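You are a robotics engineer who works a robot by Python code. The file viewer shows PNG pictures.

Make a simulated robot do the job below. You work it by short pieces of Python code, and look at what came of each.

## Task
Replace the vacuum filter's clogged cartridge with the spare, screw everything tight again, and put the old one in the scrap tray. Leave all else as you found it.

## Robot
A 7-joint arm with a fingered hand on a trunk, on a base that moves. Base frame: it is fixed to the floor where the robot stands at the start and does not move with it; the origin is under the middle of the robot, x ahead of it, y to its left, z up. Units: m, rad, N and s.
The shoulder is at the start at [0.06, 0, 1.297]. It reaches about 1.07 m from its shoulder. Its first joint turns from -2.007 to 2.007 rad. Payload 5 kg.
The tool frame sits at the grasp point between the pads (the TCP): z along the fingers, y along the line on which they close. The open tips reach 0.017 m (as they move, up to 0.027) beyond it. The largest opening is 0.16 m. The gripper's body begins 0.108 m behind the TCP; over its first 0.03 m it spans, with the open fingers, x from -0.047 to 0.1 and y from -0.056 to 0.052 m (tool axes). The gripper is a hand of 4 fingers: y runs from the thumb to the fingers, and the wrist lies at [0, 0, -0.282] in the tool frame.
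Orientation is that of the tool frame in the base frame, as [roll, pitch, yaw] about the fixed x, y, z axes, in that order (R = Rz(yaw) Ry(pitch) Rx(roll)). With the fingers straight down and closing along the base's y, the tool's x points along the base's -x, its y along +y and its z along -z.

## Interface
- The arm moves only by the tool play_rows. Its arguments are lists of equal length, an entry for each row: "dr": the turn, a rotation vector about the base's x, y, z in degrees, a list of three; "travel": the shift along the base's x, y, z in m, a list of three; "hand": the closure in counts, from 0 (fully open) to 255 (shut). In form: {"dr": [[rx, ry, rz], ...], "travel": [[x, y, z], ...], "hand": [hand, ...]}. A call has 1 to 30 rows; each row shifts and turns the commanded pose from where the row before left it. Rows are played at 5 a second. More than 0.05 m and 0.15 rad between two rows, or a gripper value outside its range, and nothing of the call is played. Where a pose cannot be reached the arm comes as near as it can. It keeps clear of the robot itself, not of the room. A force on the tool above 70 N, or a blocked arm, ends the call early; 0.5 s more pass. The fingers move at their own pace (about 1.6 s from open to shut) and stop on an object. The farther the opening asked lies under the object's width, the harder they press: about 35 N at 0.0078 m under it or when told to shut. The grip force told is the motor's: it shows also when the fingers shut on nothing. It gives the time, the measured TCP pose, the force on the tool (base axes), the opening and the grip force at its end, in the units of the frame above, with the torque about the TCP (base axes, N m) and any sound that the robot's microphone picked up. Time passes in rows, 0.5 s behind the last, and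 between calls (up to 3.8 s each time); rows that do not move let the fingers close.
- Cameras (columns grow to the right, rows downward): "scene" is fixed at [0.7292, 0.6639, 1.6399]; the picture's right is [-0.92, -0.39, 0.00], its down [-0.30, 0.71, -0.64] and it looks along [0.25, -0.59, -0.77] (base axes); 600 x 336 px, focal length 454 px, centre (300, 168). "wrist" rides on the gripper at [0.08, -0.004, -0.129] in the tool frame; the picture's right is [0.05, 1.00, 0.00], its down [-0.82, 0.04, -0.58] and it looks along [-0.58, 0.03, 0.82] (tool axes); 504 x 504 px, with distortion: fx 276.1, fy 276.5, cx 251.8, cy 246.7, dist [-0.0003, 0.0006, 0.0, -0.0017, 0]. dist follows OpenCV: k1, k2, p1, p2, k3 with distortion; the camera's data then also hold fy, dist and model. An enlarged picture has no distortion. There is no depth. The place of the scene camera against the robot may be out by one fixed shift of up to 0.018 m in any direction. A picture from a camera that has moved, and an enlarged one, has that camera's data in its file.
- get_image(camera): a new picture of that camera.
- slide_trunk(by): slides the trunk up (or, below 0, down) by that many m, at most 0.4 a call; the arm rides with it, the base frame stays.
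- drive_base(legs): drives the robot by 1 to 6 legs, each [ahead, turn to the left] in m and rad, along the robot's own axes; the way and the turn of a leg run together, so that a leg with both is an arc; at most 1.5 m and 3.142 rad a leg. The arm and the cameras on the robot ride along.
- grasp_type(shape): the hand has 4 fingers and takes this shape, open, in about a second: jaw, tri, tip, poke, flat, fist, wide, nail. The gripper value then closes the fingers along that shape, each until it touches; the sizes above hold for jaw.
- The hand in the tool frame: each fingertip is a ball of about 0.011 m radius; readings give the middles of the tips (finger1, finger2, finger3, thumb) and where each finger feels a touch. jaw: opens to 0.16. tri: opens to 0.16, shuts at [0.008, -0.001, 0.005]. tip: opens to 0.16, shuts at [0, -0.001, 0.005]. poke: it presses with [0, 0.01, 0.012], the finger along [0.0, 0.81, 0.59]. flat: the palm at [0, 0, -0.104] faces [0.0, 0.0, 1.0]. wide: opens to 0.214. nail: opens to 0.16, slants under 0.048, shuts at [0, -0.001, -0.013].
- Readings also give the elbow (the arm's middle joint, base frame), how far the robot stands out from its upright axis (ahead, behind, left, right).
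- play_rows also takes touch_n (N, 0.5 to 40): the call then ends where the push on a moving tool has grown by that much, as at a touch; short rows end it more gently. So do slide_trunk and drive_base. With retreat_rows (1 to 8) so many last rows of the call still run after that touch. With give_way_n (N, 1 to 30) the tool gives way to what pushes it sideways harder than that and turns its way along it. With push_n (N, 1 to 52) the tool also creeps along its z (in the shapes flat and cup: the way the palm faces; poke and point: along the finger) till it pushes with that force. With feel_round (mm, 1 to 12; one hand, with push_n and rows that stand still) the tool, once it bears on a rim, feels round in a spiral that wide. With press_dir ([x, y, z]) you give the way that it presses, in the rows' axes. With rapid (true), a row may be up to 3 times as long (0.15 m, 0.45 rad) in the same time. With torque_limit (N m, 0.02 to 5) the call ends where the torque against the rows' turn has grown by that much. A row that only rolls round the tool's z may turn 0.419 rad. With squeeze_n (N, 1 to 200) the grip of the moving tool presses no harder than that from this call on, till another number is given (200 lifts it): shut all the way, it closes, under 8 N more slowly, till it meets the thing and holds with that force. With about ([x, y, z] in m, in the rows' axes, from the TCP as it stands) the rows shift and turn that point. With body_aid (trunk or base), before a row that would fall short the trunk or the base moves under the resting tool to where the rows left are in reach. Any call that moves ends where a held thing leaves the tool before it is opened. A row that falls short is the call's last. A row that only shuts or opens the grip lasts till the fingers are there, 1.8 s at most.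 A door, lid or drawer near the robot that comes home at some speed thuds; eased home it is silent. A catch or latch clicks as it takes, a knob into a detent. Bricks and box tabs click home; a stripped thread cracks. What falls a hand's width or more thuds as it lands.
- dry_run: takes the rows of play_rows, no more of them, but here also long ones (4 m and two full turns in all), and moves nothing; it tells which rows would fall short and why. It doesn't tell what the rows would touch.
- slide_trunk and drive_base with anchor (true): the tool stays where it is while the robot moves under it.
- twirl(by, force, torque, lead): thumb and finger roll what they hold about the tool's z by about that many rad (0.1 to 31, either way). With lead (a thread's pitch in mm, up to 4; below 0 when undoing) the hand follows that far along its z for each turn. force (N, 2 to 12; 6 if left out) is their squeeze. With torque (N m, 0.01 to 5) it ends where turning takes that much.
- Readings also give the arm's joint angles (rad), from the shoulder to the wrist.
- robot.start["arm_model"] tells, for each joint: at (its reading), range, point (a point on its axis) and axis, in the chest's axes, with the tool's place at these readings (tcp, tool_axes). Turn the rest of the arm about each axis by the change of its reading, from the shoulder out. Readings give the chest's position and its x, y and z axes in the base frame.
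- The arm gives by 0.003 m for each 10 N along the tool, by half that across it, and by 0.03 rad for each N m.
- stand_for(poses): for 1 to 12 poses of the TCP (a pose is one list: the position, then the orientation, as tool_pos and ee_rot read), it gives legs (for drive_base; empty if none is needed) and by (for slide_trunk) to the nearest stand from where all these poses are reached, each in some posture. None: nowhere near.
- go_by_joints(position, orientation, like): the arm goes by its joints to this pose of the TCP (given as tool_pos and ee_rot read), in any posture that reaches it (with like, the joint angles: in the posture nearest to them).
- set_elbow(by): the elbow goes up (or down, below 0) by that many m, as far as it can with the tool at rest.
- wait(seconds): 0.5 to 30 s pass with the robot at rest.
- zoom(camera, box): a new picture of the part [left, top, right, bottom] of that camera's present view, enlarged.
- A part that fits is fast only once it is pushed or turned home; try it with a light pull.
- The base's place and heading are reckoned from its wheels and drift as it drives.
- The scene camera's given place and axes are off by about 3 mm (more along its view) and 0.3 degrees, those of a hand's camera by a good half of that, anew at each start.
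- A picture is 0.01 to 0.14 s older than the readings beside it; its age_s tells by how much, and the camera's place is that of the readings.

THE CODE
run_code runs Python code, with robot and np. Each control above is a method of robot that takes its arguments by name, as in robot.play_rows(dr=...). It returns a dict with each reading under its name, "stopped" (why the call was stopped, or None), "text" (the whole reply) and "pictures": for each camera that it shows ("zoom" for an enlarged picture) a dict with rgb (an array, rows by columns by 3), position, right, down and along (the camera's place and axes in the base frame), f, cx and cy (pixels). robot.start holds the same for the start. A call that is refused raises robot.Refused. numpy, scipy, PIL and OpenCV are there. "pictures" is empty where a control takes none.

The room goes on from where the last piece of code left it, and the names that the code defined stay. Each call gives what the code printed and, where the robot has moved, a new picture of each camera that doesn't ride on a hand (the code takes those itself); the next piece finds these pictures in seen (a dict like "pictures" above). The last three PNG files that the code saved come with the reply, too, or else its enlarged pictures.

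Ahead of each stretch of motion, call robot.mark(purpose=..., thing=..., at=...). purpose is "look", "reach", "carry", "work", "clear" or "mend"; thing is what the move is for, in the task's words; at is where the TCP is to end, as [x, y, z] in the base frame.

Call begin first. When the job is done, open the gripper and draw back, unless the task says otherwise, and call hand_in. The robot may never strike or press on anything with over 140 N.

Request:
begin()

```text
The code runs in /workdir/runs/start0.
clock: 0.0
tool_pos: [0.3892, -0.3381, 1.0494]
ee_rot: [-3.141, 0.001, -3.14]
contact_force: [-0.3, -0.1, 0.5]
torque: [-0.02, -0.01, 0.03]
opening: 0.1599
finger_force: 0.0
shape: jaw
fingertips: [[0.0308, 0.0902, 0.0076], [0.0003, 0.0907, 0.0068], [-0.0294, 0.0901, 0.0067], [0.0, -0.0919, 0.0043]]
joint angles: [0.871, 0.463, 0.082, 2.049, -0.25, 0.735, -2.51]
elbow: [0.1963, -0.1578, 1.6263]
trunk travel left (down, up): [-0.906, 0.084]
robot x, y, heading: [0.0021, -0.0017, 0.0]
stands out: [0.455, 0.302, 0.345, 0.446]
chest position: [-0.0002, 0.0004, 1.2971]
chest axes: [[1.0, 0.0, 0.0], [0.0, 1.0, 0.0001], [0.0, -0.0001, 1.0]]
at 0 s; pictures: scene
```

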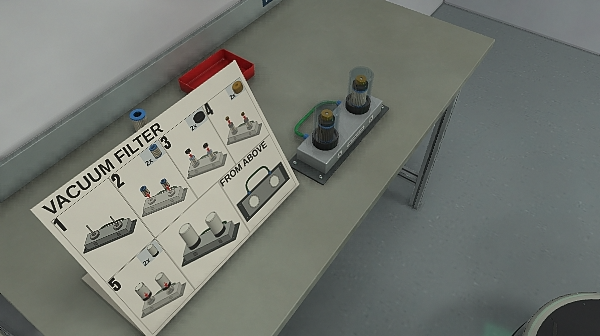

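```python
print(robot.start.keys())
print(robot.start['arm_model'])
from PIL import Image
def save(p,name): Image.fromarray(np.asarray(p['rgb']).astype(np.uint8)).save(name)
r=robot.zoom(camera='scene',box=[20,50,310,336]); 
r=robot.zoom(camera='scene',box=[280,55,400,190]); 
r=robot.zoom(camera='scene',box=[110,40,270,150]); 
print(r['text'])
print({k:v for k,v in r['pictures']['zoom'].items() if k!='rgb'})
```

```text
dict_keys(['stopped', 'text', 'clock', 'tool_pos', 'ee_rot', 'contact_force', 'torque', 'opening', 'finger_force', 'shape', 'fingertips', 'joint angles', 'elbow', 'trunk travel left (down, up)', 'robot x, y, heading', 'stands out', 'chest position', 'chest axes', 'pictures', 'arm_model'])
{'at': [0.8704, 0.46199, 0.08168, 2.04954, -0.24923, 0.73409, -2.51013], 'range': [[-1.95477, 1.95477], [-0.31416, 2.70526], [-2.56563, 2.56563], [0.03491, 2.56563], [-2.86234, 2.86234], [-2.86234, 2.86234], [-3.00197, 3.00197]], 'point': [[0.06, 0.0001, -0.0999], [0.06, 0.0001, 0.0001], [0.0933, -0.0395, 0.104], [0.1963, -0.1566, 0.3289], [0.2725, -0.2306, 0.2507], [0.3884, -0.338, 0.0351], [0.3885, -0.338, -0.0349]], 'axis': [[0.0, -0.0001, -1.0], [0.7646, 0.6445, 0.0], [0.2872, -0.3407, 0.8952], [0.715, 0.6982, 0.0364], [0.4335, -0.4018, -0.8066], [0.6996, 0.5115, -0.499], [0.0012, 0.0007, -1.0]], 'slides': [False, False, False, False, False, False, False], 'tcp': [0.3887, -0.3378, -0.2466], 'tool_axes': [[-1.0, 0.0001, -0.0012], [0.0001, 1.0, 0.0007], [0.0012, 0.0007, -1.0]]}
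3.05 times; it has an f, cx and cy of its own
{'position': array([0.7292, 0.6639, 1.6399]), 'right': array([-0.9226, -0.3858,  0.    ]), 'down': array([-0.2968,  0.7098, -0.6388]), 'along': array([ 0.2465, -0.5893, -0.7694]), 'f': 1386.2, 'cx': 636.0, 'cy': 391.0, 'age_s': 0.06}
at 0 s; pictures: 002_zoom.png, 003_zoom.png, 004_zoom.png
```

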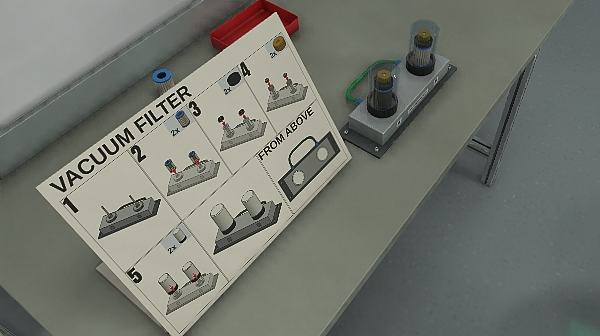

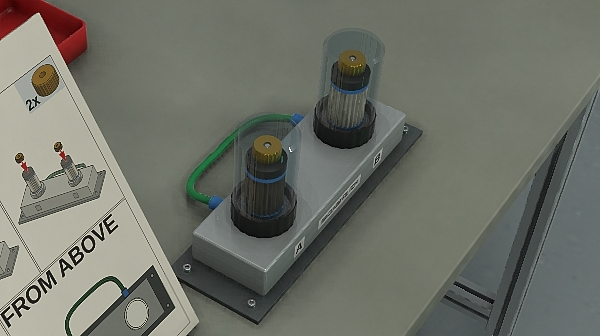

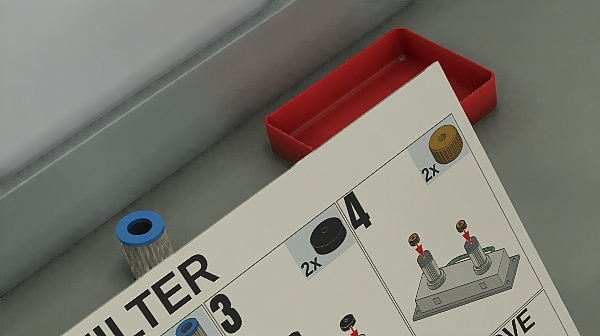

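```python
def Z(cam,box,name,scale=2):
    r=robot.zoom(camera=cam,box=box); p=r['pictures']['zoom']
    im=Image.fromarray(np.asarray(p['rgb']).astype(np.uint8))
    im=im.resize((int(im.width*scale),int(im.height*scale)),Image.LANCZOS); im.save(name); return p
zA=Z('scene',[285,105,385,185],'zA.png')
z1=Z('scene',[120,75,270,215],'z1.png')
z2=Z('scene',[50,180,250,330],'z2.png')
```

```text
at 0 s; pictures: zA.png, z1.png, z2.png
```

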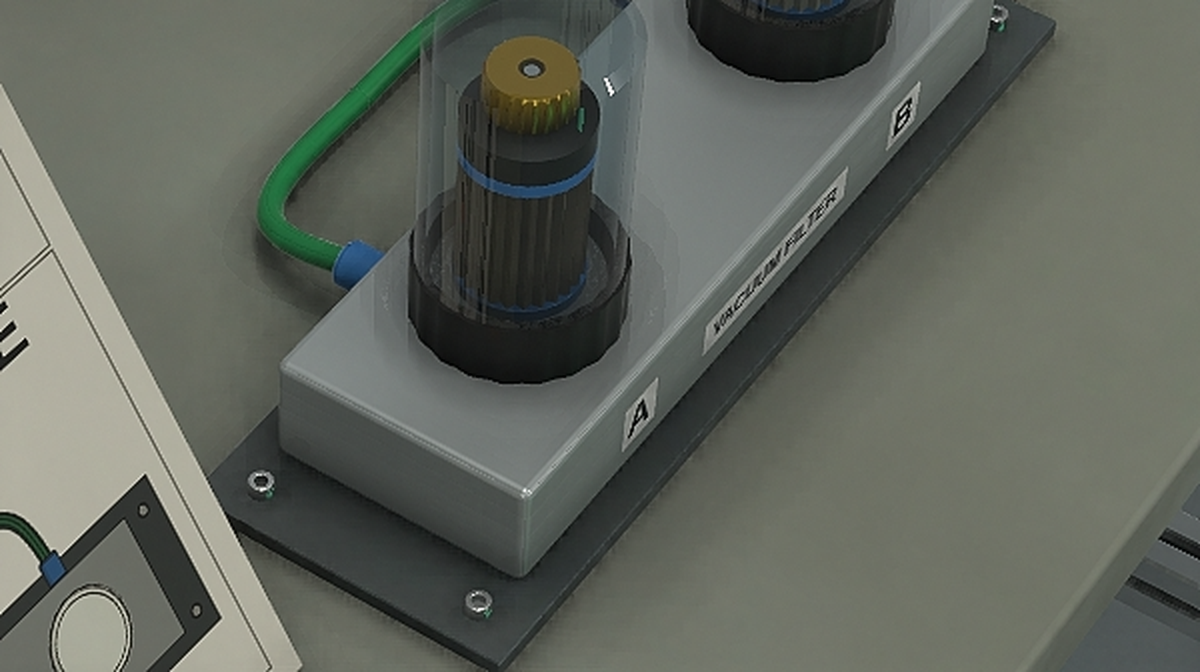

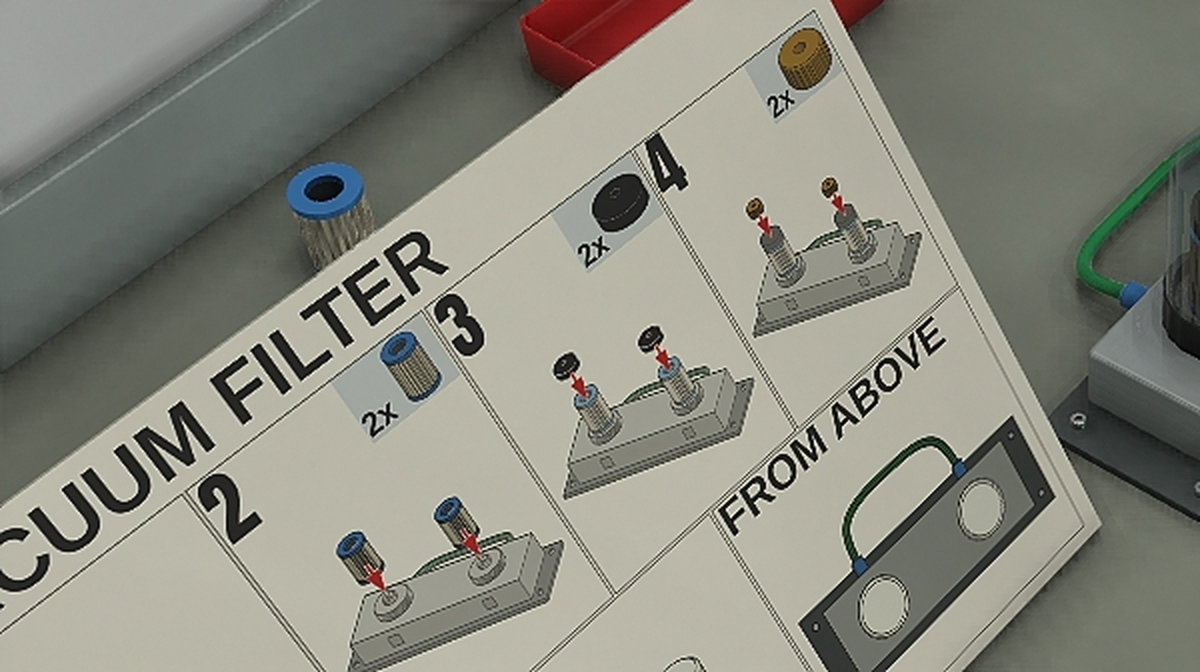

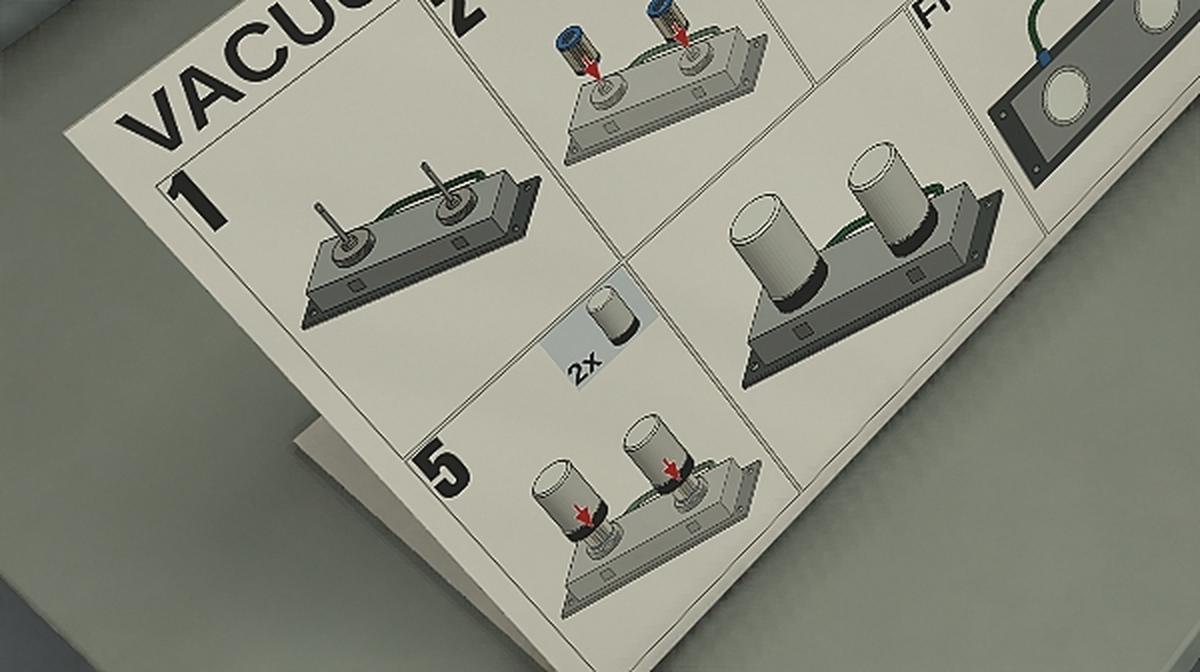

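```python
r=robot.get_image(camera='wrist'); w0=r['pictures']['wrist']; save(w0,'w0.png')
print({k:v for k,v in w0.items() if k!='rgb'})
zB=Z('scene',[310,62,410,118],'zB.png')
zA2=Z('scene',[280,104,380,160],'zA2.png')
```

```text
{'position': array([ 0.3084, -0.3423,  1.1775]), 'right': array([-5.090e-02,  9.987e-01,  6.000e-04]), 'down': array([0.8153, 0.0412, 0.5775]), 'along': array([ 0.5767,  0.0298, -0.8164]), 'f': 276.1, 'cx': 251.8, 'cy': 246.7, 'fy': 276.5, 'dist': array([-0.0003,  0.0006,  0.    , -0.0017,  0.    ]), 'model': 'radial', 'age_s': 0.036}
at 0 s; pictures: w0.png, zB.png, zA2.png
```

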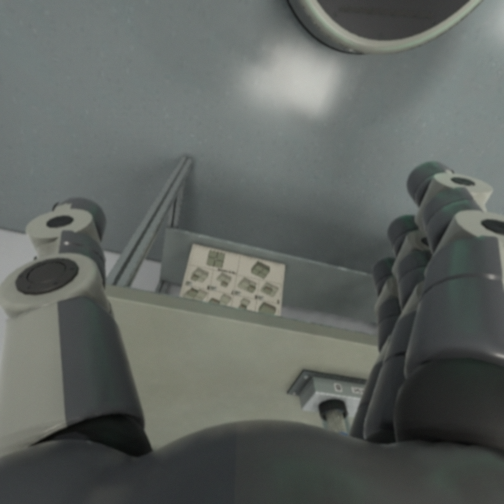

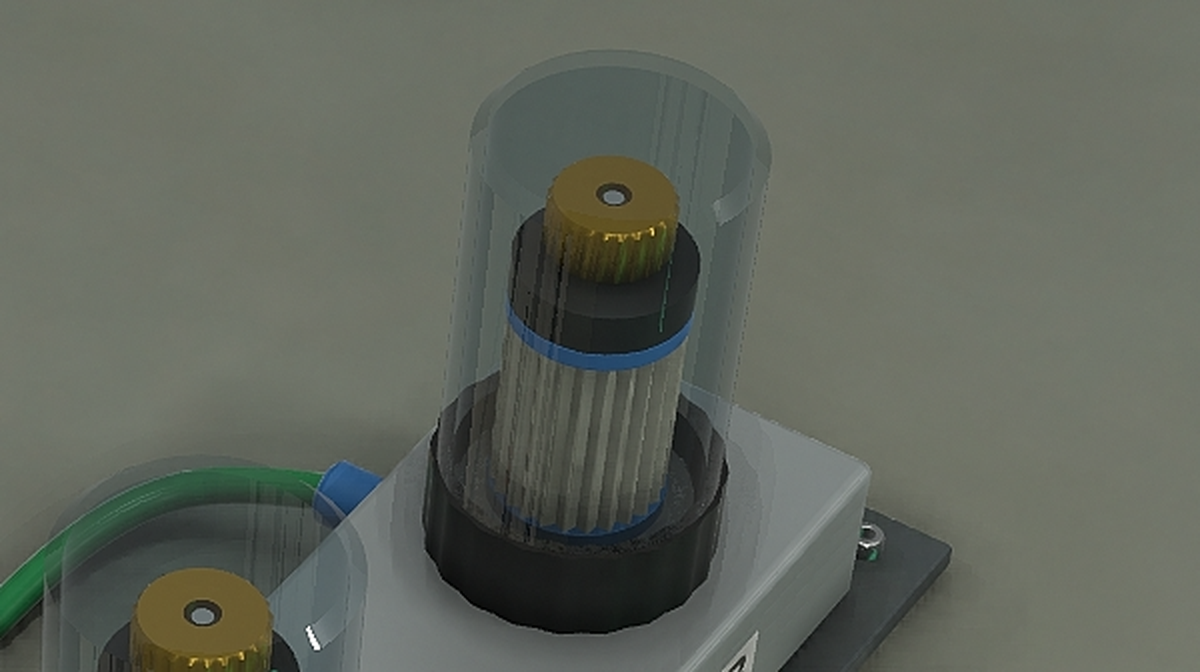

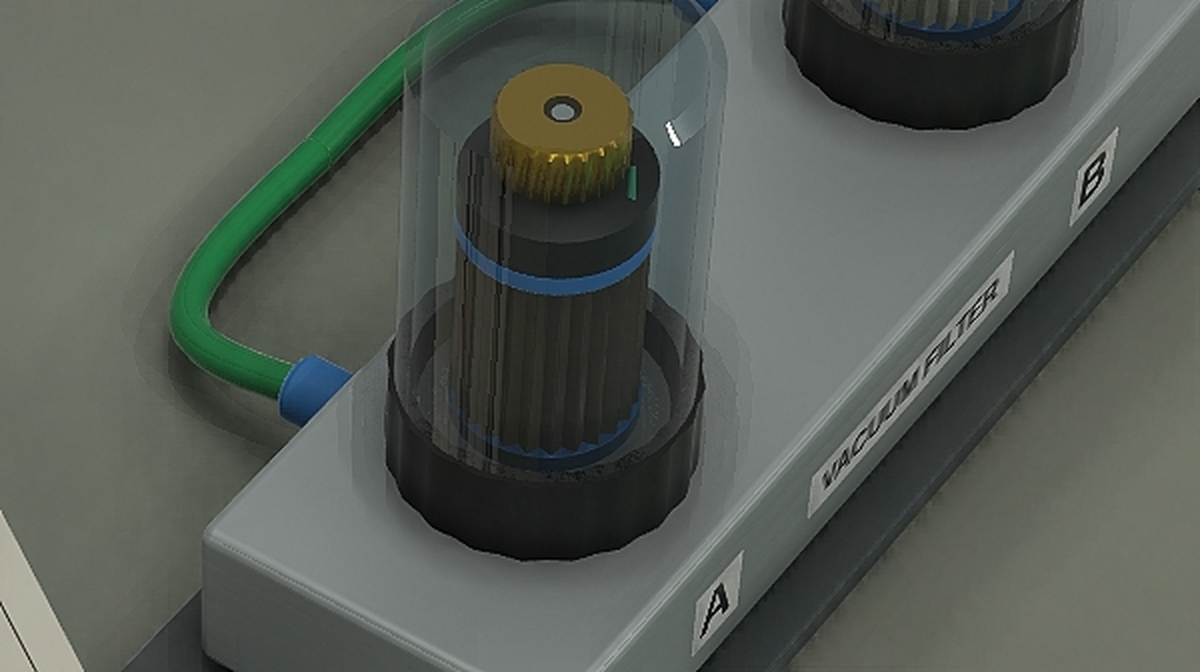

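```python
wz1=Z('wrist',[160,215,310,365],'wz1.png')
wz2=Z('wrist',[275,345,385,455],'wz2.png')
s0=robot.get_image(camera='scene')['pictures']['scene']
Image.fromarray(s0['rgb']).resize((1800,1008),Image.LANCZOS).save('s0.png')
```

```text
at 0 s; pictures: wz1.png, wz2.png, s0.png
```

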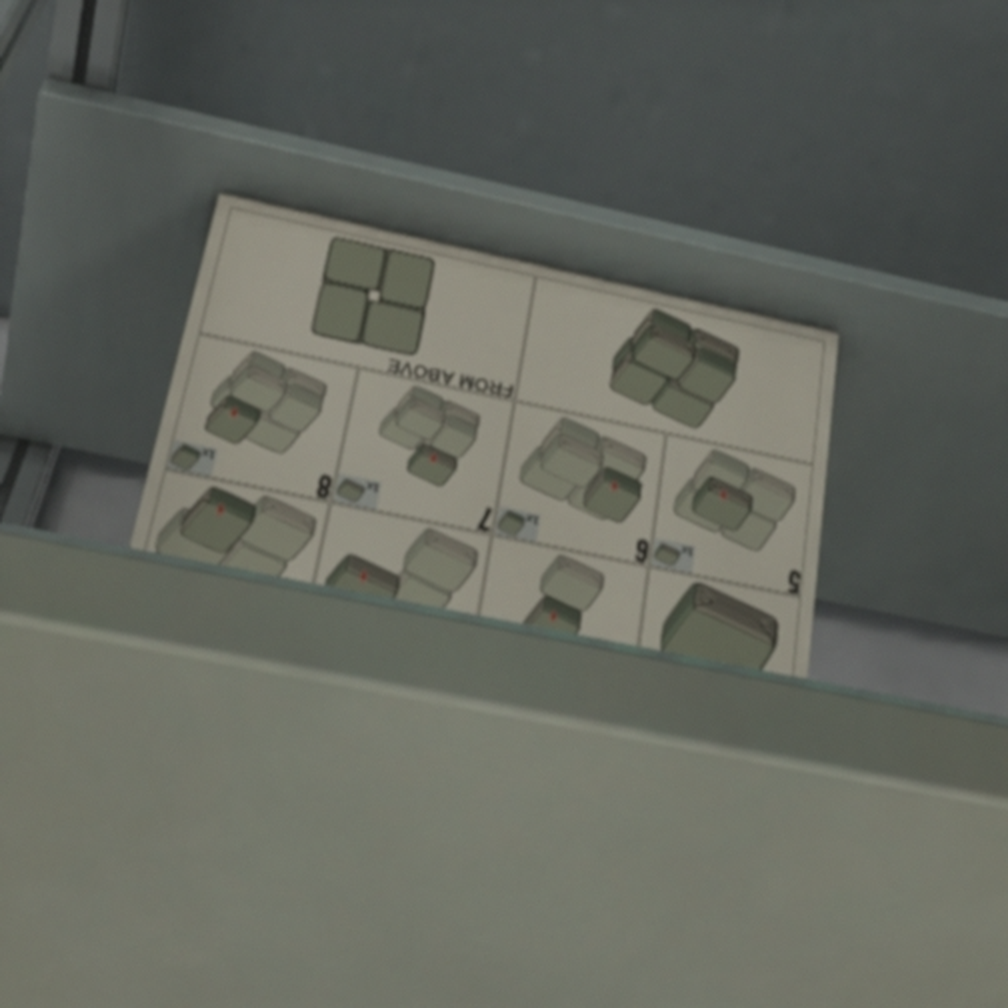

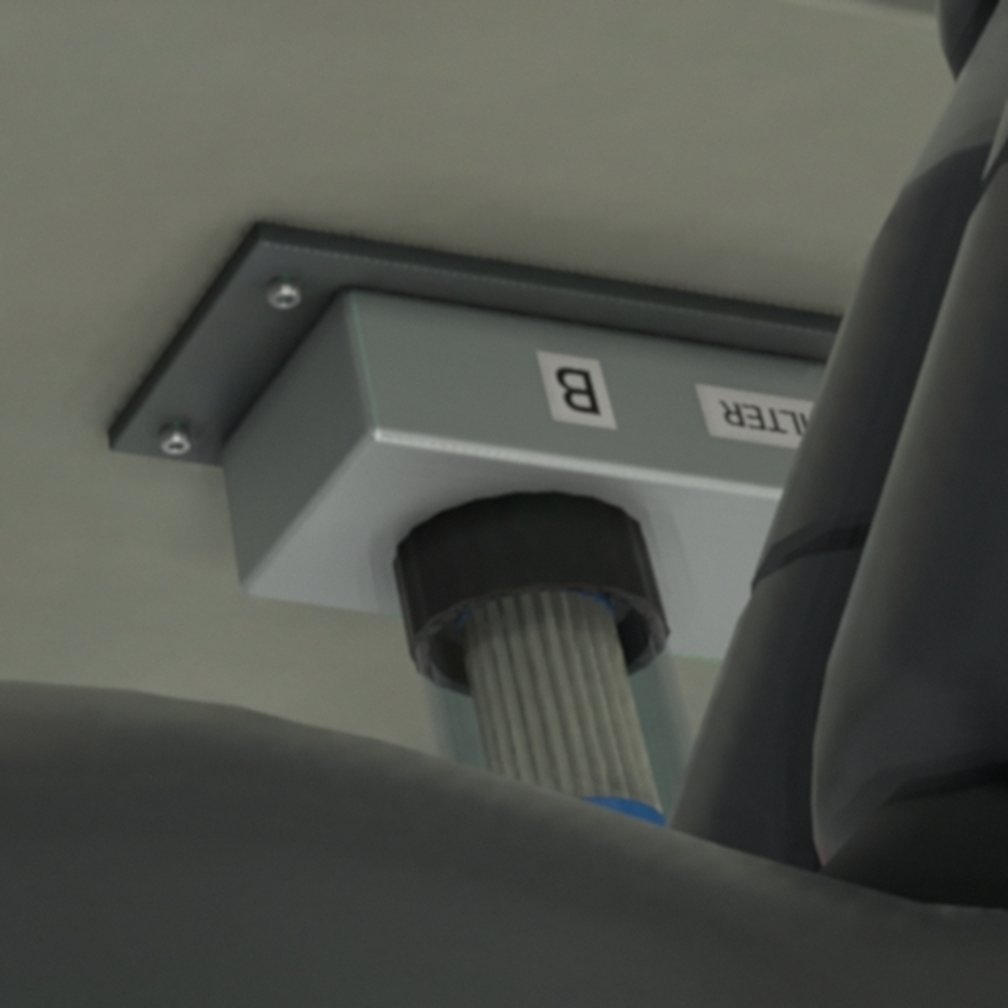

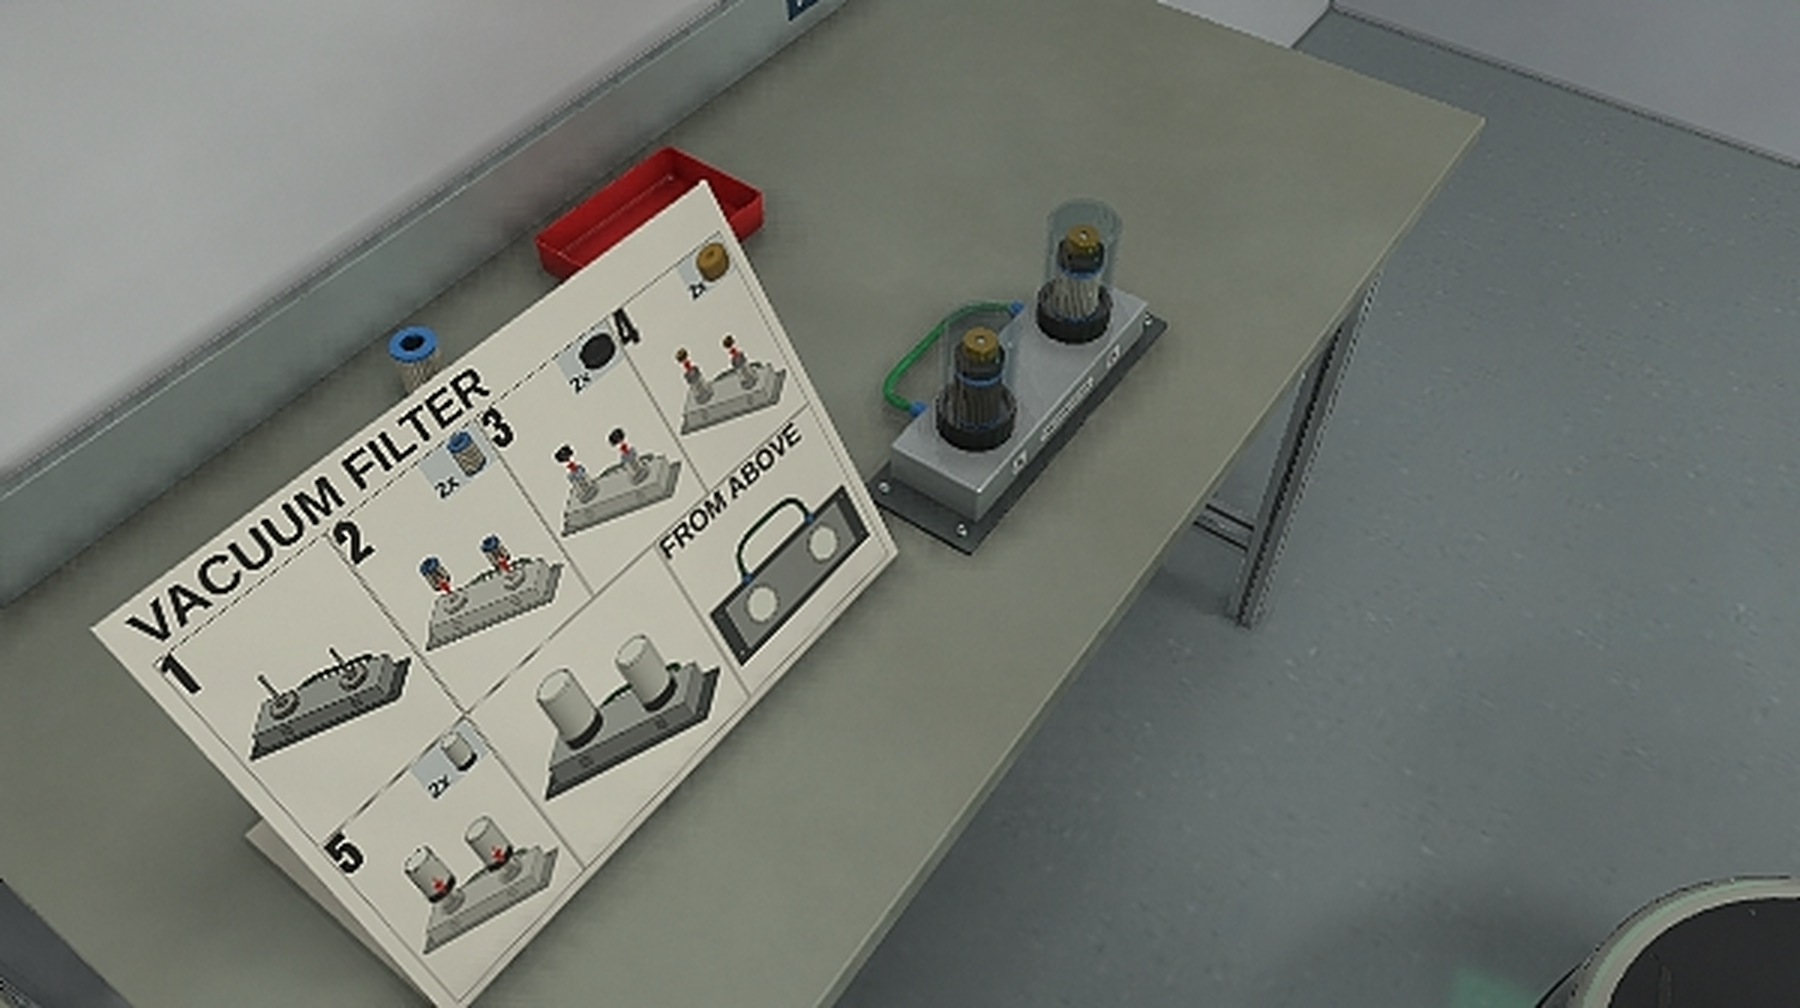

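```python
import cv2
from scipy.spatial.transform import Rotation as Rot
np.set_printoptions(precision=4,suppress=True)
def ray(p,u,v,s=1):
    u=(u+0.5)/s-0.5; v=(v+0.5)/s-0.5
    fy=p.get('fy',p['f'])
    x=(u-p['cx'])/p['f']; y=(v-p['cy'])/fy
    if 'dist' in p and p['dist'] is not None and np.any(p['dist']):
        K=np.array([[p['f'],0,p['cx']],[0,fy,p['cy']],[0,0,1.]])
        x,y=cv2.undistortPoints(np.array([[[u,v]]],float),K,np.array(p['dist'],float))[0,0]
    d=x*np.array(p['right'])+y*np.array(p['down'])+np.array(p['along'])
    return np.array(p['position']),d/np.linalg.norm(d)
def tri(*rays):
    A=np.zeros((3,3));b=np.zeros(3)
    for o,d in rays:
        M=np.eye(3)-np.outer(d,d);A+=M;b+=M@o
    X=np.linalg.solve(A,b)
    return X,[round(float(np.linalg.norm(np.cross(X-o,d))),4) for o,d in rays]
def onz(r,z):
    o,d=r; return o+d*(z-o[2])/d[2]
def proj(p,X,s=1):
    d=np.array(X)-p['position']; z=d@p['along']
    u=p['cx']+p['f']*(d@p['right'])/z; v=p['cy']+p.get('fy',p['f'])*(d@p['down'])/z
    return np.array([(u+.5)*s-.5,(v+.5)*s-.5])
print(tri(ray(zB,869,535,2),ray(wz2,284,296,2)))
print(tri(ray(zB,865,468,2),ray(wz2,378,435,2)))
print(tri(ray(zB,951,546,2),ray(wz2,262,240,2)))
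print(tri(ray(zA2,1095,178,2),ray(wz2,577,390,2)))
print({k:v for k,v in wz2.items() if k!='rgb'})
```

```text
(array([ 0.8652, -0.1986,  0.8598]), [0.0004, 0.0004])
(array([ 0.8659, -0.1826,  0.8912]), [0.0005, 0.0005])
(array([ 0.8488, -0.2059,  0.8561]), [0.0006, 0.0006])
(array([ 0.8756, -0.131 ,  0.8742]), [0.0, 0.0])
{'position': array([ 0.3084, -0.3423,  1.1775]), 'right': array([-0.0509,  0.9987,  0.0006]), 'down': array([0.8153, 0.0412, 0.5775]), 'along': array([ 0.5767,  0.0298, -0.8164]), 'f': 1259.2, 'cx': -106.3, 'cy': -446.8, 'age_s': 0.036}
at 0 s; pictures: none, as the robot has not moved
```

```python
zt=0.851; zb=0.891
print('block corners',onz(ray(zA,527,493,2),zb),onz(ray(zA,282,365,2),zb),onz(ray(zB,865,468,2),zb))
print('plate', onz(ray(zA,500,668,2),zt+.004), onz(ray(zA,480,601,2),.86),onz(ray(zA,261,483,2),.86))
S=lambda u,v,z: onz(ray(s0,u,v,3),z)
print('table edge',S(1485,120,zt),S(835,1000,zt),S(1160,2,zt),S(0,880,zt), 'back',S(850,0,zt),S(0,608,zt))
print('board bottom',S(898,552,zt),S(455,1005,zt),S(247,836,zt))
for z in [1.0,1.05,1.1,1.15]: print('board top',z,S(706,181,z),S(92,628,z))
for z in [.89,.90,.91,.92]: print('spare top',z,S(413,343,z))
for z in [.88,.89]: print('tray',S(672,148,z),S(764,195,z),S(536,238,z))
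# collar A: bottom front at (545,560), left 386 right 704
for z in [.891,.9,.91]: print('collarA',onz(ray(zA2,386,440,2),z),onz(ray(zA2,704,440,2),z),onz(ray(zA2,545,560,2),z))
for z in [.96,.97,.98,.99,1.0]: print('nutA',onz(ray(zA2,562,110,2),z),'nutB',onz(ray(zB,614,196,2),z))
```

```text
block corners [0.9215 0.0571 0.891 ] [0.997  0.0405 0.891 ] [ 0.8663 -0.1836  0.891 ]
plate [0.9163 0.0864 0.855 ] [0.9278 0.0714 0.86  ] [0.9966 0.0562 0.86  ]
table edge [ 0.6417 -0.6165  0.851 ] [0.8736 0.4178 0.851 ] [ 0.9964 -0.7041  0.851 ] [1.3762 0.5484 0.851 ] back [ 1.3088 -0.5779  0.851 ] [1.5344 0.3935 0.851 ]
board bottom [0.9667 0.1018 0.851 ] [1.0747 0.505  0.851 ] [1.256  0.4665 0.851 ]
board top 1.0 [ 1.1949 -0.0647  1.    ] [1.3233 0.435  1.    ]
board top 1.05 [ 1.1585 -0.0078  1.05  ] [1.2769 0.4529 1.05  ]
board top 1.1 [1.1221 0.0491 1.1   ] [1.2305 0.4707 1.1   ]
board top 1.15 [1.0857 0.1061 1.15  ] [1.184  0.4886 1.15  ]
spare top 0.89 [1.3917 0.0848 0.89  ]
spare top 0.9 [1.3828 0.0925 0.9   ]
spare top 0.91 [1.374  0.1002 0.91  ]
spare top 0.92 [1.3652 0.108  0.92  ]
tray [ 1.3346 -0.2332  0.88  ] [ 1.2248 -0.2034  0.88  ] [ 1.3805 -0.0735  0.88  ]
tray [ 1.3266 -0.2214  0.89  ] [ 1.2183 -0.192   0.89  ] [ 1.3719 -0.0638  0.89  ]
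collarA [0.9749 0.0056 0.891 ] [ 0.9197 -0.0175  0.891 ] [0.9366 0.0225 0.891 ]
collarA [0.9719 0.0135 0.9   ] [ 0.9174 -0.0093  0.9   ] [0.9341 0.0302 0.9   ]
collarA [0.9686 0.0223 0.91  ] [ 0.9148 -0.0002  0.91  ] [0.9313 0.0387 0.91  ]
nutA [ 0.9531 -0.0217  0.96  ] nutB [ 0.9204 -0.1624  0.96  ]
nutA [ 0.9498 -0.0116  0.97  ] nutB [ 0.9176 -0.1502  0.97  ]
nutA [ 0.9465 -0.0015  0.98  ] nutB [ 0.9148 -0.1381  0.98  ]
nutA [0.9432 0.0086 0.99  ] nutB [ 0.912  -0.1259  0.99  ]
nutA [0.9399 0.0187 1.    ] nutB [ 0.9092 -0.1138  1.    ]
at 0 s; pictures: none, as the robot has not moved
```

```python
th=np.arctan2(-(0.8736-0.6417),(0.4178+0.6165)); print(th)
U=np.array([np.cos(th),np.sin(th),0]); V=np.array([-np.sin(th),np.cos(th),0])
uv=lambda P:np.array([np.dot(P,U),np.dot(P,V),P[2]])
xy=lambda u,v,z:U*u+V*v+np.array([0,0,z])
for z in [0.15,0.2,0.25,0.3,0.35,.4]:
    a=[onz(ray(w0,*q),z) for q in [(290,5),(320,42),(370,54),(420,44),(480,5)]]
    b=[S(*q,z) for q in [(1550,1000),(1620,915),(1700,883),(1790,876)]]
    print(z,np.round([np.hypot(*p[:2]) for p in a],3),np.round([np.hypot(*p[:2]) for p in b],3),'shelf',uv(onz(ray(w0,167,228),z)),uv(onz(ray(w0,370,272),z)))
print('leg foot',uv(onz(ray(w0,188,157),0)),uv(S(1243,625,0)))
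def pose(P,yaw,tilt=0):
    R=Rot.from_euler('z',yaw)*Rot.from_euler('y',-tilt)*Rot.from_euler('xyz',[np.pi,0,np.pi])
    return list(map(float,P))+list(map(float,R.as_euler('xyz')))
ps=[pose([0.945,0,0.97],th),pose([1.38,0.095,0.89],th),pose([1.30,-0.138,0.9],th),pose([0.945,0,1.1],th)]
print(robot.stand_for(poses=ps)['text'])
zz=Z('scene',[480,268,600,336],'zz.png')
zs=Z('scene',[100,90,200,146],'zs.png')
```

```text
-0.22056201089318384
0.15 [0.309 0.308 0.297 0.311 0.342] [0.299 0.319 0.338 0.361] shelf [ 1.0787 -0.4526  0.15  ] [1.0668 0.5259 0.15  ]
0.2 [0.317 0.314 0.297 0.301 0.319] [0.306 0.311 0.318 0.331] shelf [ 1.0445 -0.4436  0.2   ] [1.0331 0.4874 0.2   ]
0.25 [0.324 0.32  0.298 0.292 0.298] [0.315 0.306 0.301 0.303] shelf [ 1.0103 -0.4345  0.25  ] [0.9995 0.4488 0.25  ]
0.3 [0.331 0.327 0.3   0.285 0.278] [0.327 0.305 0.288 0.278] shelf [ 0.9761 -0.4254  0.3   ] [0.9659 0.4102 0.3   ]
0.35 [0.339 0.333 0.303 0.281 0.261] [0.341 0.308 0.28  0.258] shelf [ 0.9419 -0.4164  0.35  ] [0.9323 0.3717 0.35  ]
0.4 [0.346 0.34  0.307 0.278 0.247] [0.357 0.315 0.277 0.243] shelf [ 0.9077 -0.4073  0.4   ] [0.8986 0.3331 0.4   ]
leg foot [ 0.8018 -0.4282  0.    ] [ 0.8151 -0.4062  0.    ]
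legs: [[0.0, 0.291], [0.783, 0.0], [0.0, -0.291]]
by: -0.2
at 0 s; pictures: scene, zz.png, zs.png
```

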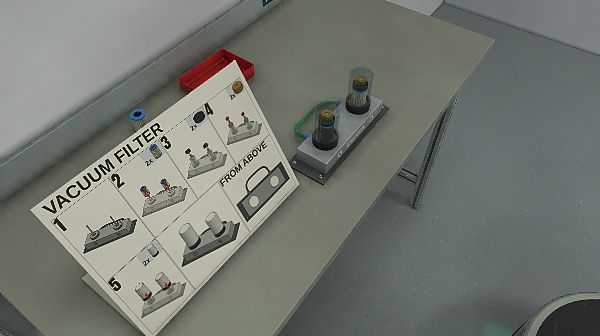

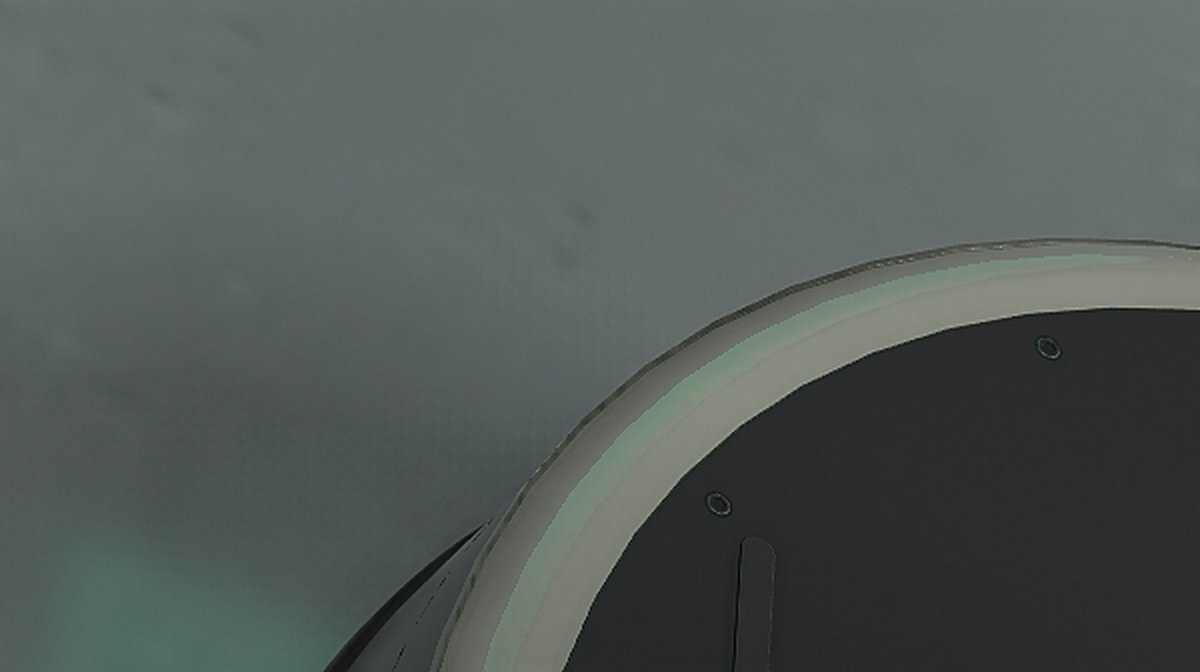

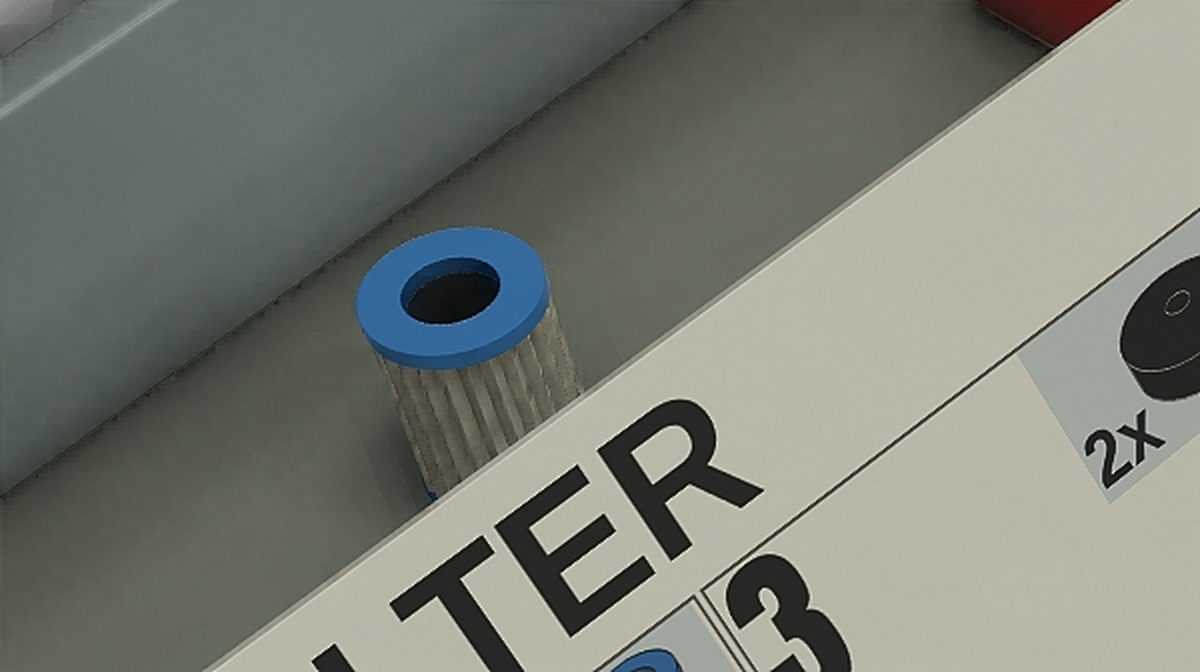

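```python
st=robot.start
P0=np.array(st['tool_pos'])
def dry(P,dr=[0,0,0],via=None):
    pts=[P0]+([np.array(via)] if via is not None else [])+[np.array(P)]
    tr=[list(map(float,b-a)) for a,b in zip(pts[:-1],pts[1:])]
    drs=[[0,0,0]]*(len(tr)-1)+[dr]
    return robot.dry_run(dr=drs,travel=tr,hand=[0]*len(tr))['text']
for x in [0.70,0.75,0.79,0.82,0.85]:
    print(x,dry([x,0,0.89],via=[0.5,0,1.0]))
for x in [0.85,0.88,0.9]:
    print('tilt',x,dry([x,0,0.89],dr=[0,-15,0],via=[0.5,0,1.0]))
for x in [0.4,0.35,0.3,0.25]:
    print('near',x,dry([x,0,0.95],via=[0.5,0,1.0]))
```

```text
0.7 every row is in reach
fingertips at the last pose, as now bent (base frame): [[0.67, 0.09, 0.884], [0.7, 0.09, 0.884], [0.73, 0.09, 0.884], [0.7, -0.092, 0.887]]
0.75 every row is in reach
fingertips at the last pose, as now bent (base frame): [[0.72, 0.09, 0.884], [0.75, 0.09, 0.884], [0.78, 0.09, 0.884], [0.75, -0.092, 0.887]]
0.79 every row is in reach
fingertips at the last pose, as now bent (base frame): [[0.76, 0.09, 0.884], [0.79, 0.09, 0.884], [0.82, 0.09, 0.884], [0.79, -0.092, 0.887]]
0.82 every row is in reach
fingertips at the last pose, as now bent (base frame): [[0.79, 0.09, 0.884], [0.82, 0.09, 0.884], [0.85, 0.09, 0.884], [0.82, -0.092, 0.887]]
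0.85 would fall short: row 2 (row 2: the arm is stretched; short by 0.013 m and 0.0 rad; no clear posture reaches the last pose from here; it does with the base 0.1 m ahead and 0.0 to the left; it does with the tool turned by [0.0, -0.262, 0.0] rad about the base axes; with body_aid the robot looks for a place from which the rows are in reach)
fingertips at the last pose, as now bent (base frame): [[0.82, 0.09, 0.884], [0.85, 0.09, 0.884], [0.88, 0.09, 0.884], [0.85, -0.092, 0.887]]
tilt 0.85 every row is in reach
fingertips at the last pose, as now bent (base frame): [[0.822, 0.09, 0.876], [0.851, 0.09, 0.884], [0.88, 0.09, 0.892], [0.851, -0.092, 0.887]]
tilt 0.88 every row is in reach
fingertips at the last pose, as now bent (base frame): [[0.852, 0.09, 0.876], [0.881, 0.09, 0.884], [0.91, 0.09, 0.892], [0.881, -0.092, 0.887]]
tilt 0.9 every row is in reach
fingertips at the last pose, as now bent (base frame): [[0.872, 0.09, 0.876], [0.901, 0.09, 0.884], [0.93, 0.09, 0.892], [0.901, -0.092, 0.887]]
near 0.4 every row is in reach
fingertips at the last pose, as now bent (base frame): [[0.37, 0.09, 0.944], [0.4, 0.09, 0.944], [0.43, 0.09, 0.944], [0.4, -0.092, 0.947]]
near 0.35 every row is in reach
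fingertips at the last pose, as now bent (base frame): [[0.32, 0.09, 0.944], [0.35, 0.09, 0.944], [0.38, 0.09, 0.944], [0.35, -0.092, 0.947]]
near 0.3 would fall short: row 2 (row 2: joint 4 at its end (1 is at the shoulder); short by 0.056 m and 0.0 rad; the last pose is in reach with the trunk moved by -0.25 m; with body_aid the robot looks for a place from which the rows are in reach)
fingertips at the last pose, as now bent (base frame): [[0.27, 0.09, 0.944], [0.3, 0.09, 0.944], [0.33, 0.09, 0.944], [0.3, -0.092, 0.947]]
near 0.25 would fall short: row 2 (row 2: joint 4 at its end (1 is at the shoulder); short by 0.108 m and 0.0 rad; the last pose is in reach with the trunk moved by -0.3 m; with body_aid the robot looks for a place from which the rows are in reach)
fingertips at the last pose, as now bent (base frame): [[0.22, 0.09, 0.944], [0.25, 0.09, 0.944], [0.28, 0.09, 0.944], [0.25, -0.092, 0.947]]
at 0 s; pictures: scene
```

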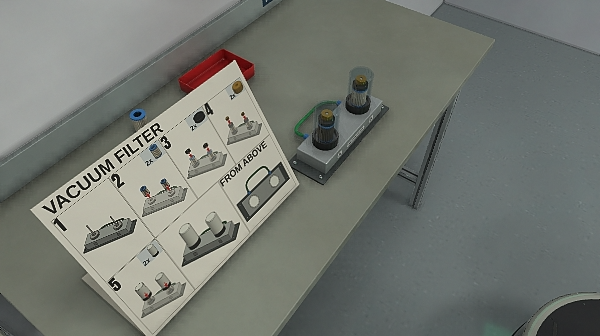

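```python
from scipy.optimize import fsolve
def sim(legs,s=(0.0021,-0.0017,0.0),n=20):
    x,y,h=s; out=[]
    for d,a in legs:
        for i in range(n):
            x+=d/n*np.cos(h+a/n/2); y+=d/n*np.sin(h+a/n/2); h+=a/n; out.append((x,y,h))
    return np.array(out)
goal=xy(0.41,0.33,0)
def f(q):
    e=sim([[q[0],q[1]],[q[2],th-q[1]]])[-1]
    return [e[0]-goal[0],e[1]-goal[1],q[0]/abs(q[1])-q[2]/abs(th-q[1])]
q=fsolve(f,[0.25,1.0,0.3]); legs=[[float(q[0]),float(q[1])],[float(q[2]),float(th-q[1])]]; print(legs)
for x,y,h in sim(legs)[3::4]:
    H=np.array([x+0.389*np.cos(h)+0.338*np.sin(h),y+0.389*np.sin(h)-0.338*np.cos(h),1.05]); print(np.round([x,y,h],2),uv(H))
robot.mark(purpose='reach',thing='bowl of the clogged cartridge',at=[0.945,0.0,0.97])
r=robot.drive_base(legs=legs); print(r['text'])
w1=robot.get_image(camera='wrist')['pictures']['wrist']; Image.fromarray(w1['rgb']).resize((1008,1008),Image.LANCZOS).save('w1.png')
```

```text
[[0.2519101295702007, 1.043281524036043], [0.30516690011844383, -1.2638435349292267]]
[0.05 0.   0.21] [ 0.5445 -0.1306  1.05  ]
[0.1  0.02 0.42] [0.6072 0.0005 1.05  ]
[0.14 0.04 0.63] [0.6414 0.1418 1.05  ]
[0.18 0.08 0.83] [0.6455 0.2871 1.05  ]
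[0.21 0.12 1.04] [0.6195 0.4302 1.05  ]
[0.25 0.17 0.79] [0.6983 0.3669 1.05  ]
[0.3  0.2  0.54] [0.7588 0.286  1.05  ]
[0.35 0.23 0.28] [0.7971 0.1925 1.05  ]
[0.41 0.24 0.03] [0.8108 0.0923 1.05  ]
[ 0.47  0.23 -0.22] [ 0.799 -0.008  1.05 ]
clock: 6.4
tool_pos: [0.7758, -0.1751, 1.0513]
ee_rot: [3.139, 0.002, 2.927]
contact_force: [0.1, 0.3, 0.1]
torque: [-0.03, 0.01, -0.01]
opening: 0.1599
finger_force: 0.1
shape: jaw
fingertips: [[0.0298, 0.0898, 0.0069], [0.0001, 0.0897, 0.0061], [-0.0302, 0.09, 0.006], [0.0, -0.0919, 0.0043]]
joint angles: [0.871, 0.461, 0.082, 2.049, -0.25, 0.735, -2.51]
elbow: [0.6255, 0.0439, 1.6247]
trunk travel left (down, up): [-0.906, 0.084]
robot x, y, heading: [0.4689, 0.2394, -0.219]
stands out: [0.455, 0.302, 0.345, 0.446]
chest position: [0.4673, 0.2387, 1.2967]
chest axes: [[0.9771, -0.2129, -0.0002], [0.2129, 0.9771, 0.0002], [0.0001, -0.0002, 1.0]]
at 6 s; pictures: scene, w1.png
```

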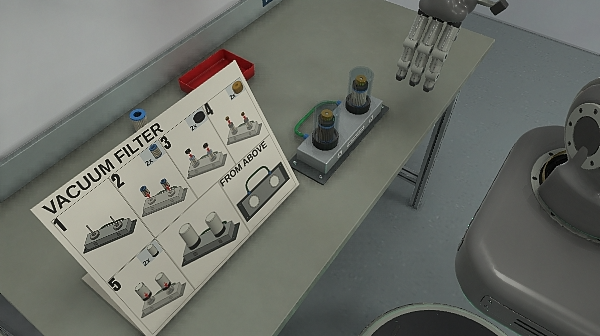

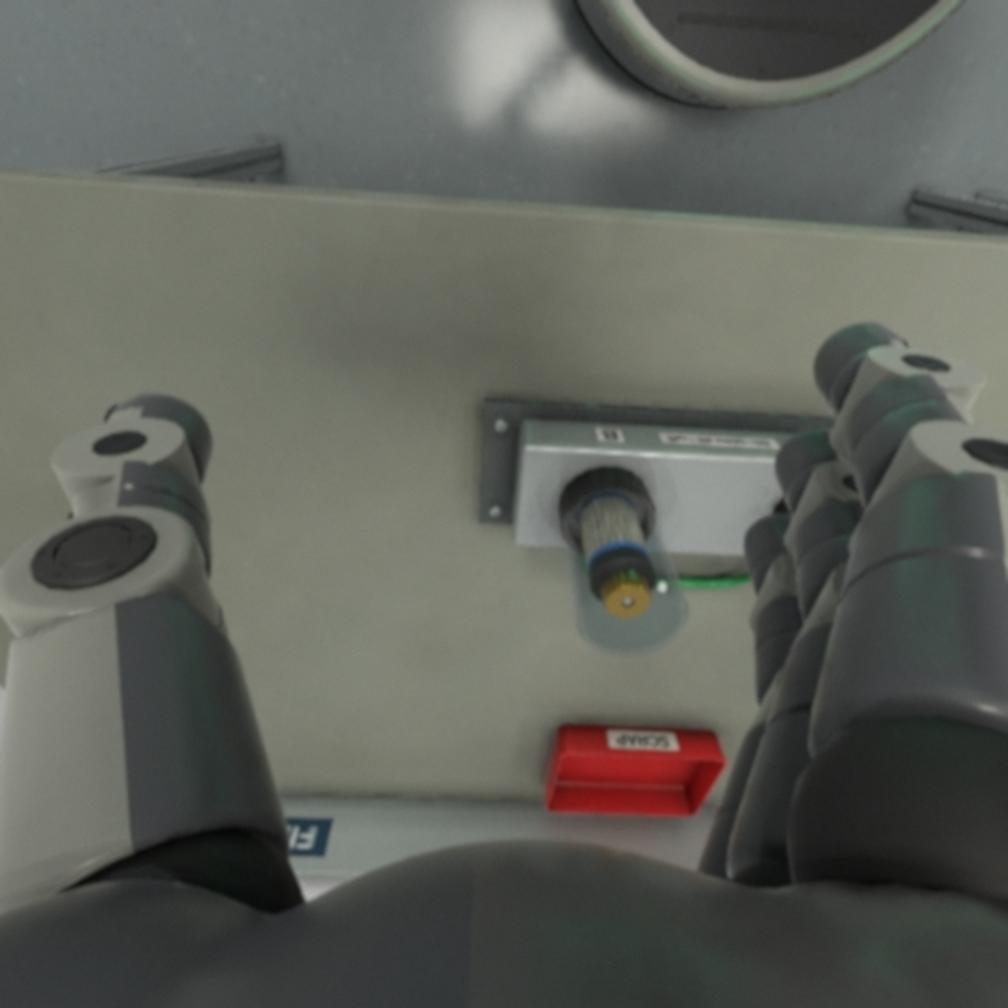

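```python
s1=seen['scene']
zc=Z('scene',[400,110,600,336],'zc.png')
for z in [1.10,1.13,1.15,1.17,1.19]:
    print(z,[uv(onz(ray(s1,*q),z))[:2]-uv(np.array([0.4673,0.2387,0]))[:2] for q in [(525,133),(490,200),(458,255),(480,300),(560,335)]])
wB=Z('wrist',[230,190,390,350],'wB.png')
wT=Z('wrist',[260,330,380,450],'wT.png')
for x in [0.25,0.2,0.15,0.1]:
    pass
```

```text
1.1 [array([ 0.162 , -0.1697]), array([ 0.1602, -0.0044]), array([0.1626, 0.1077]), array([0.1153, 0.1512]), array([0.0219, 0.1382])]
1.13 [array([ 0.162 , -0.1341]), array([0.1603, 0.0221]), array([0.1626, 0.128 ]), array([0.1179, 0.169 ]), array([0.0297, 0.1567])]
1.15 [array([ 0.162 , -0.1103]), array([0.1604, 0.0397]), array([0.1626, 0.1415]), array([0.1197, 0.1809]), array([0.0349, 0.1691])]
1.17 [array([ 0.162 , -0.0865]), array([0.1605, 0.0574]), array([0.1626, 0.155 ]), array([0.1214, 0.1928]), array([0.0401, 0.1815])]
1.19 [array([ 0.1621, -0.0627]), array([0.1606, 0.075 ]), array([0.1626, 0.1685]), array([0.1232, 0.2047]), array([0.0453, 0.1939])]
at 6 s; pictures: zc.png, wB.png, wT.png
```

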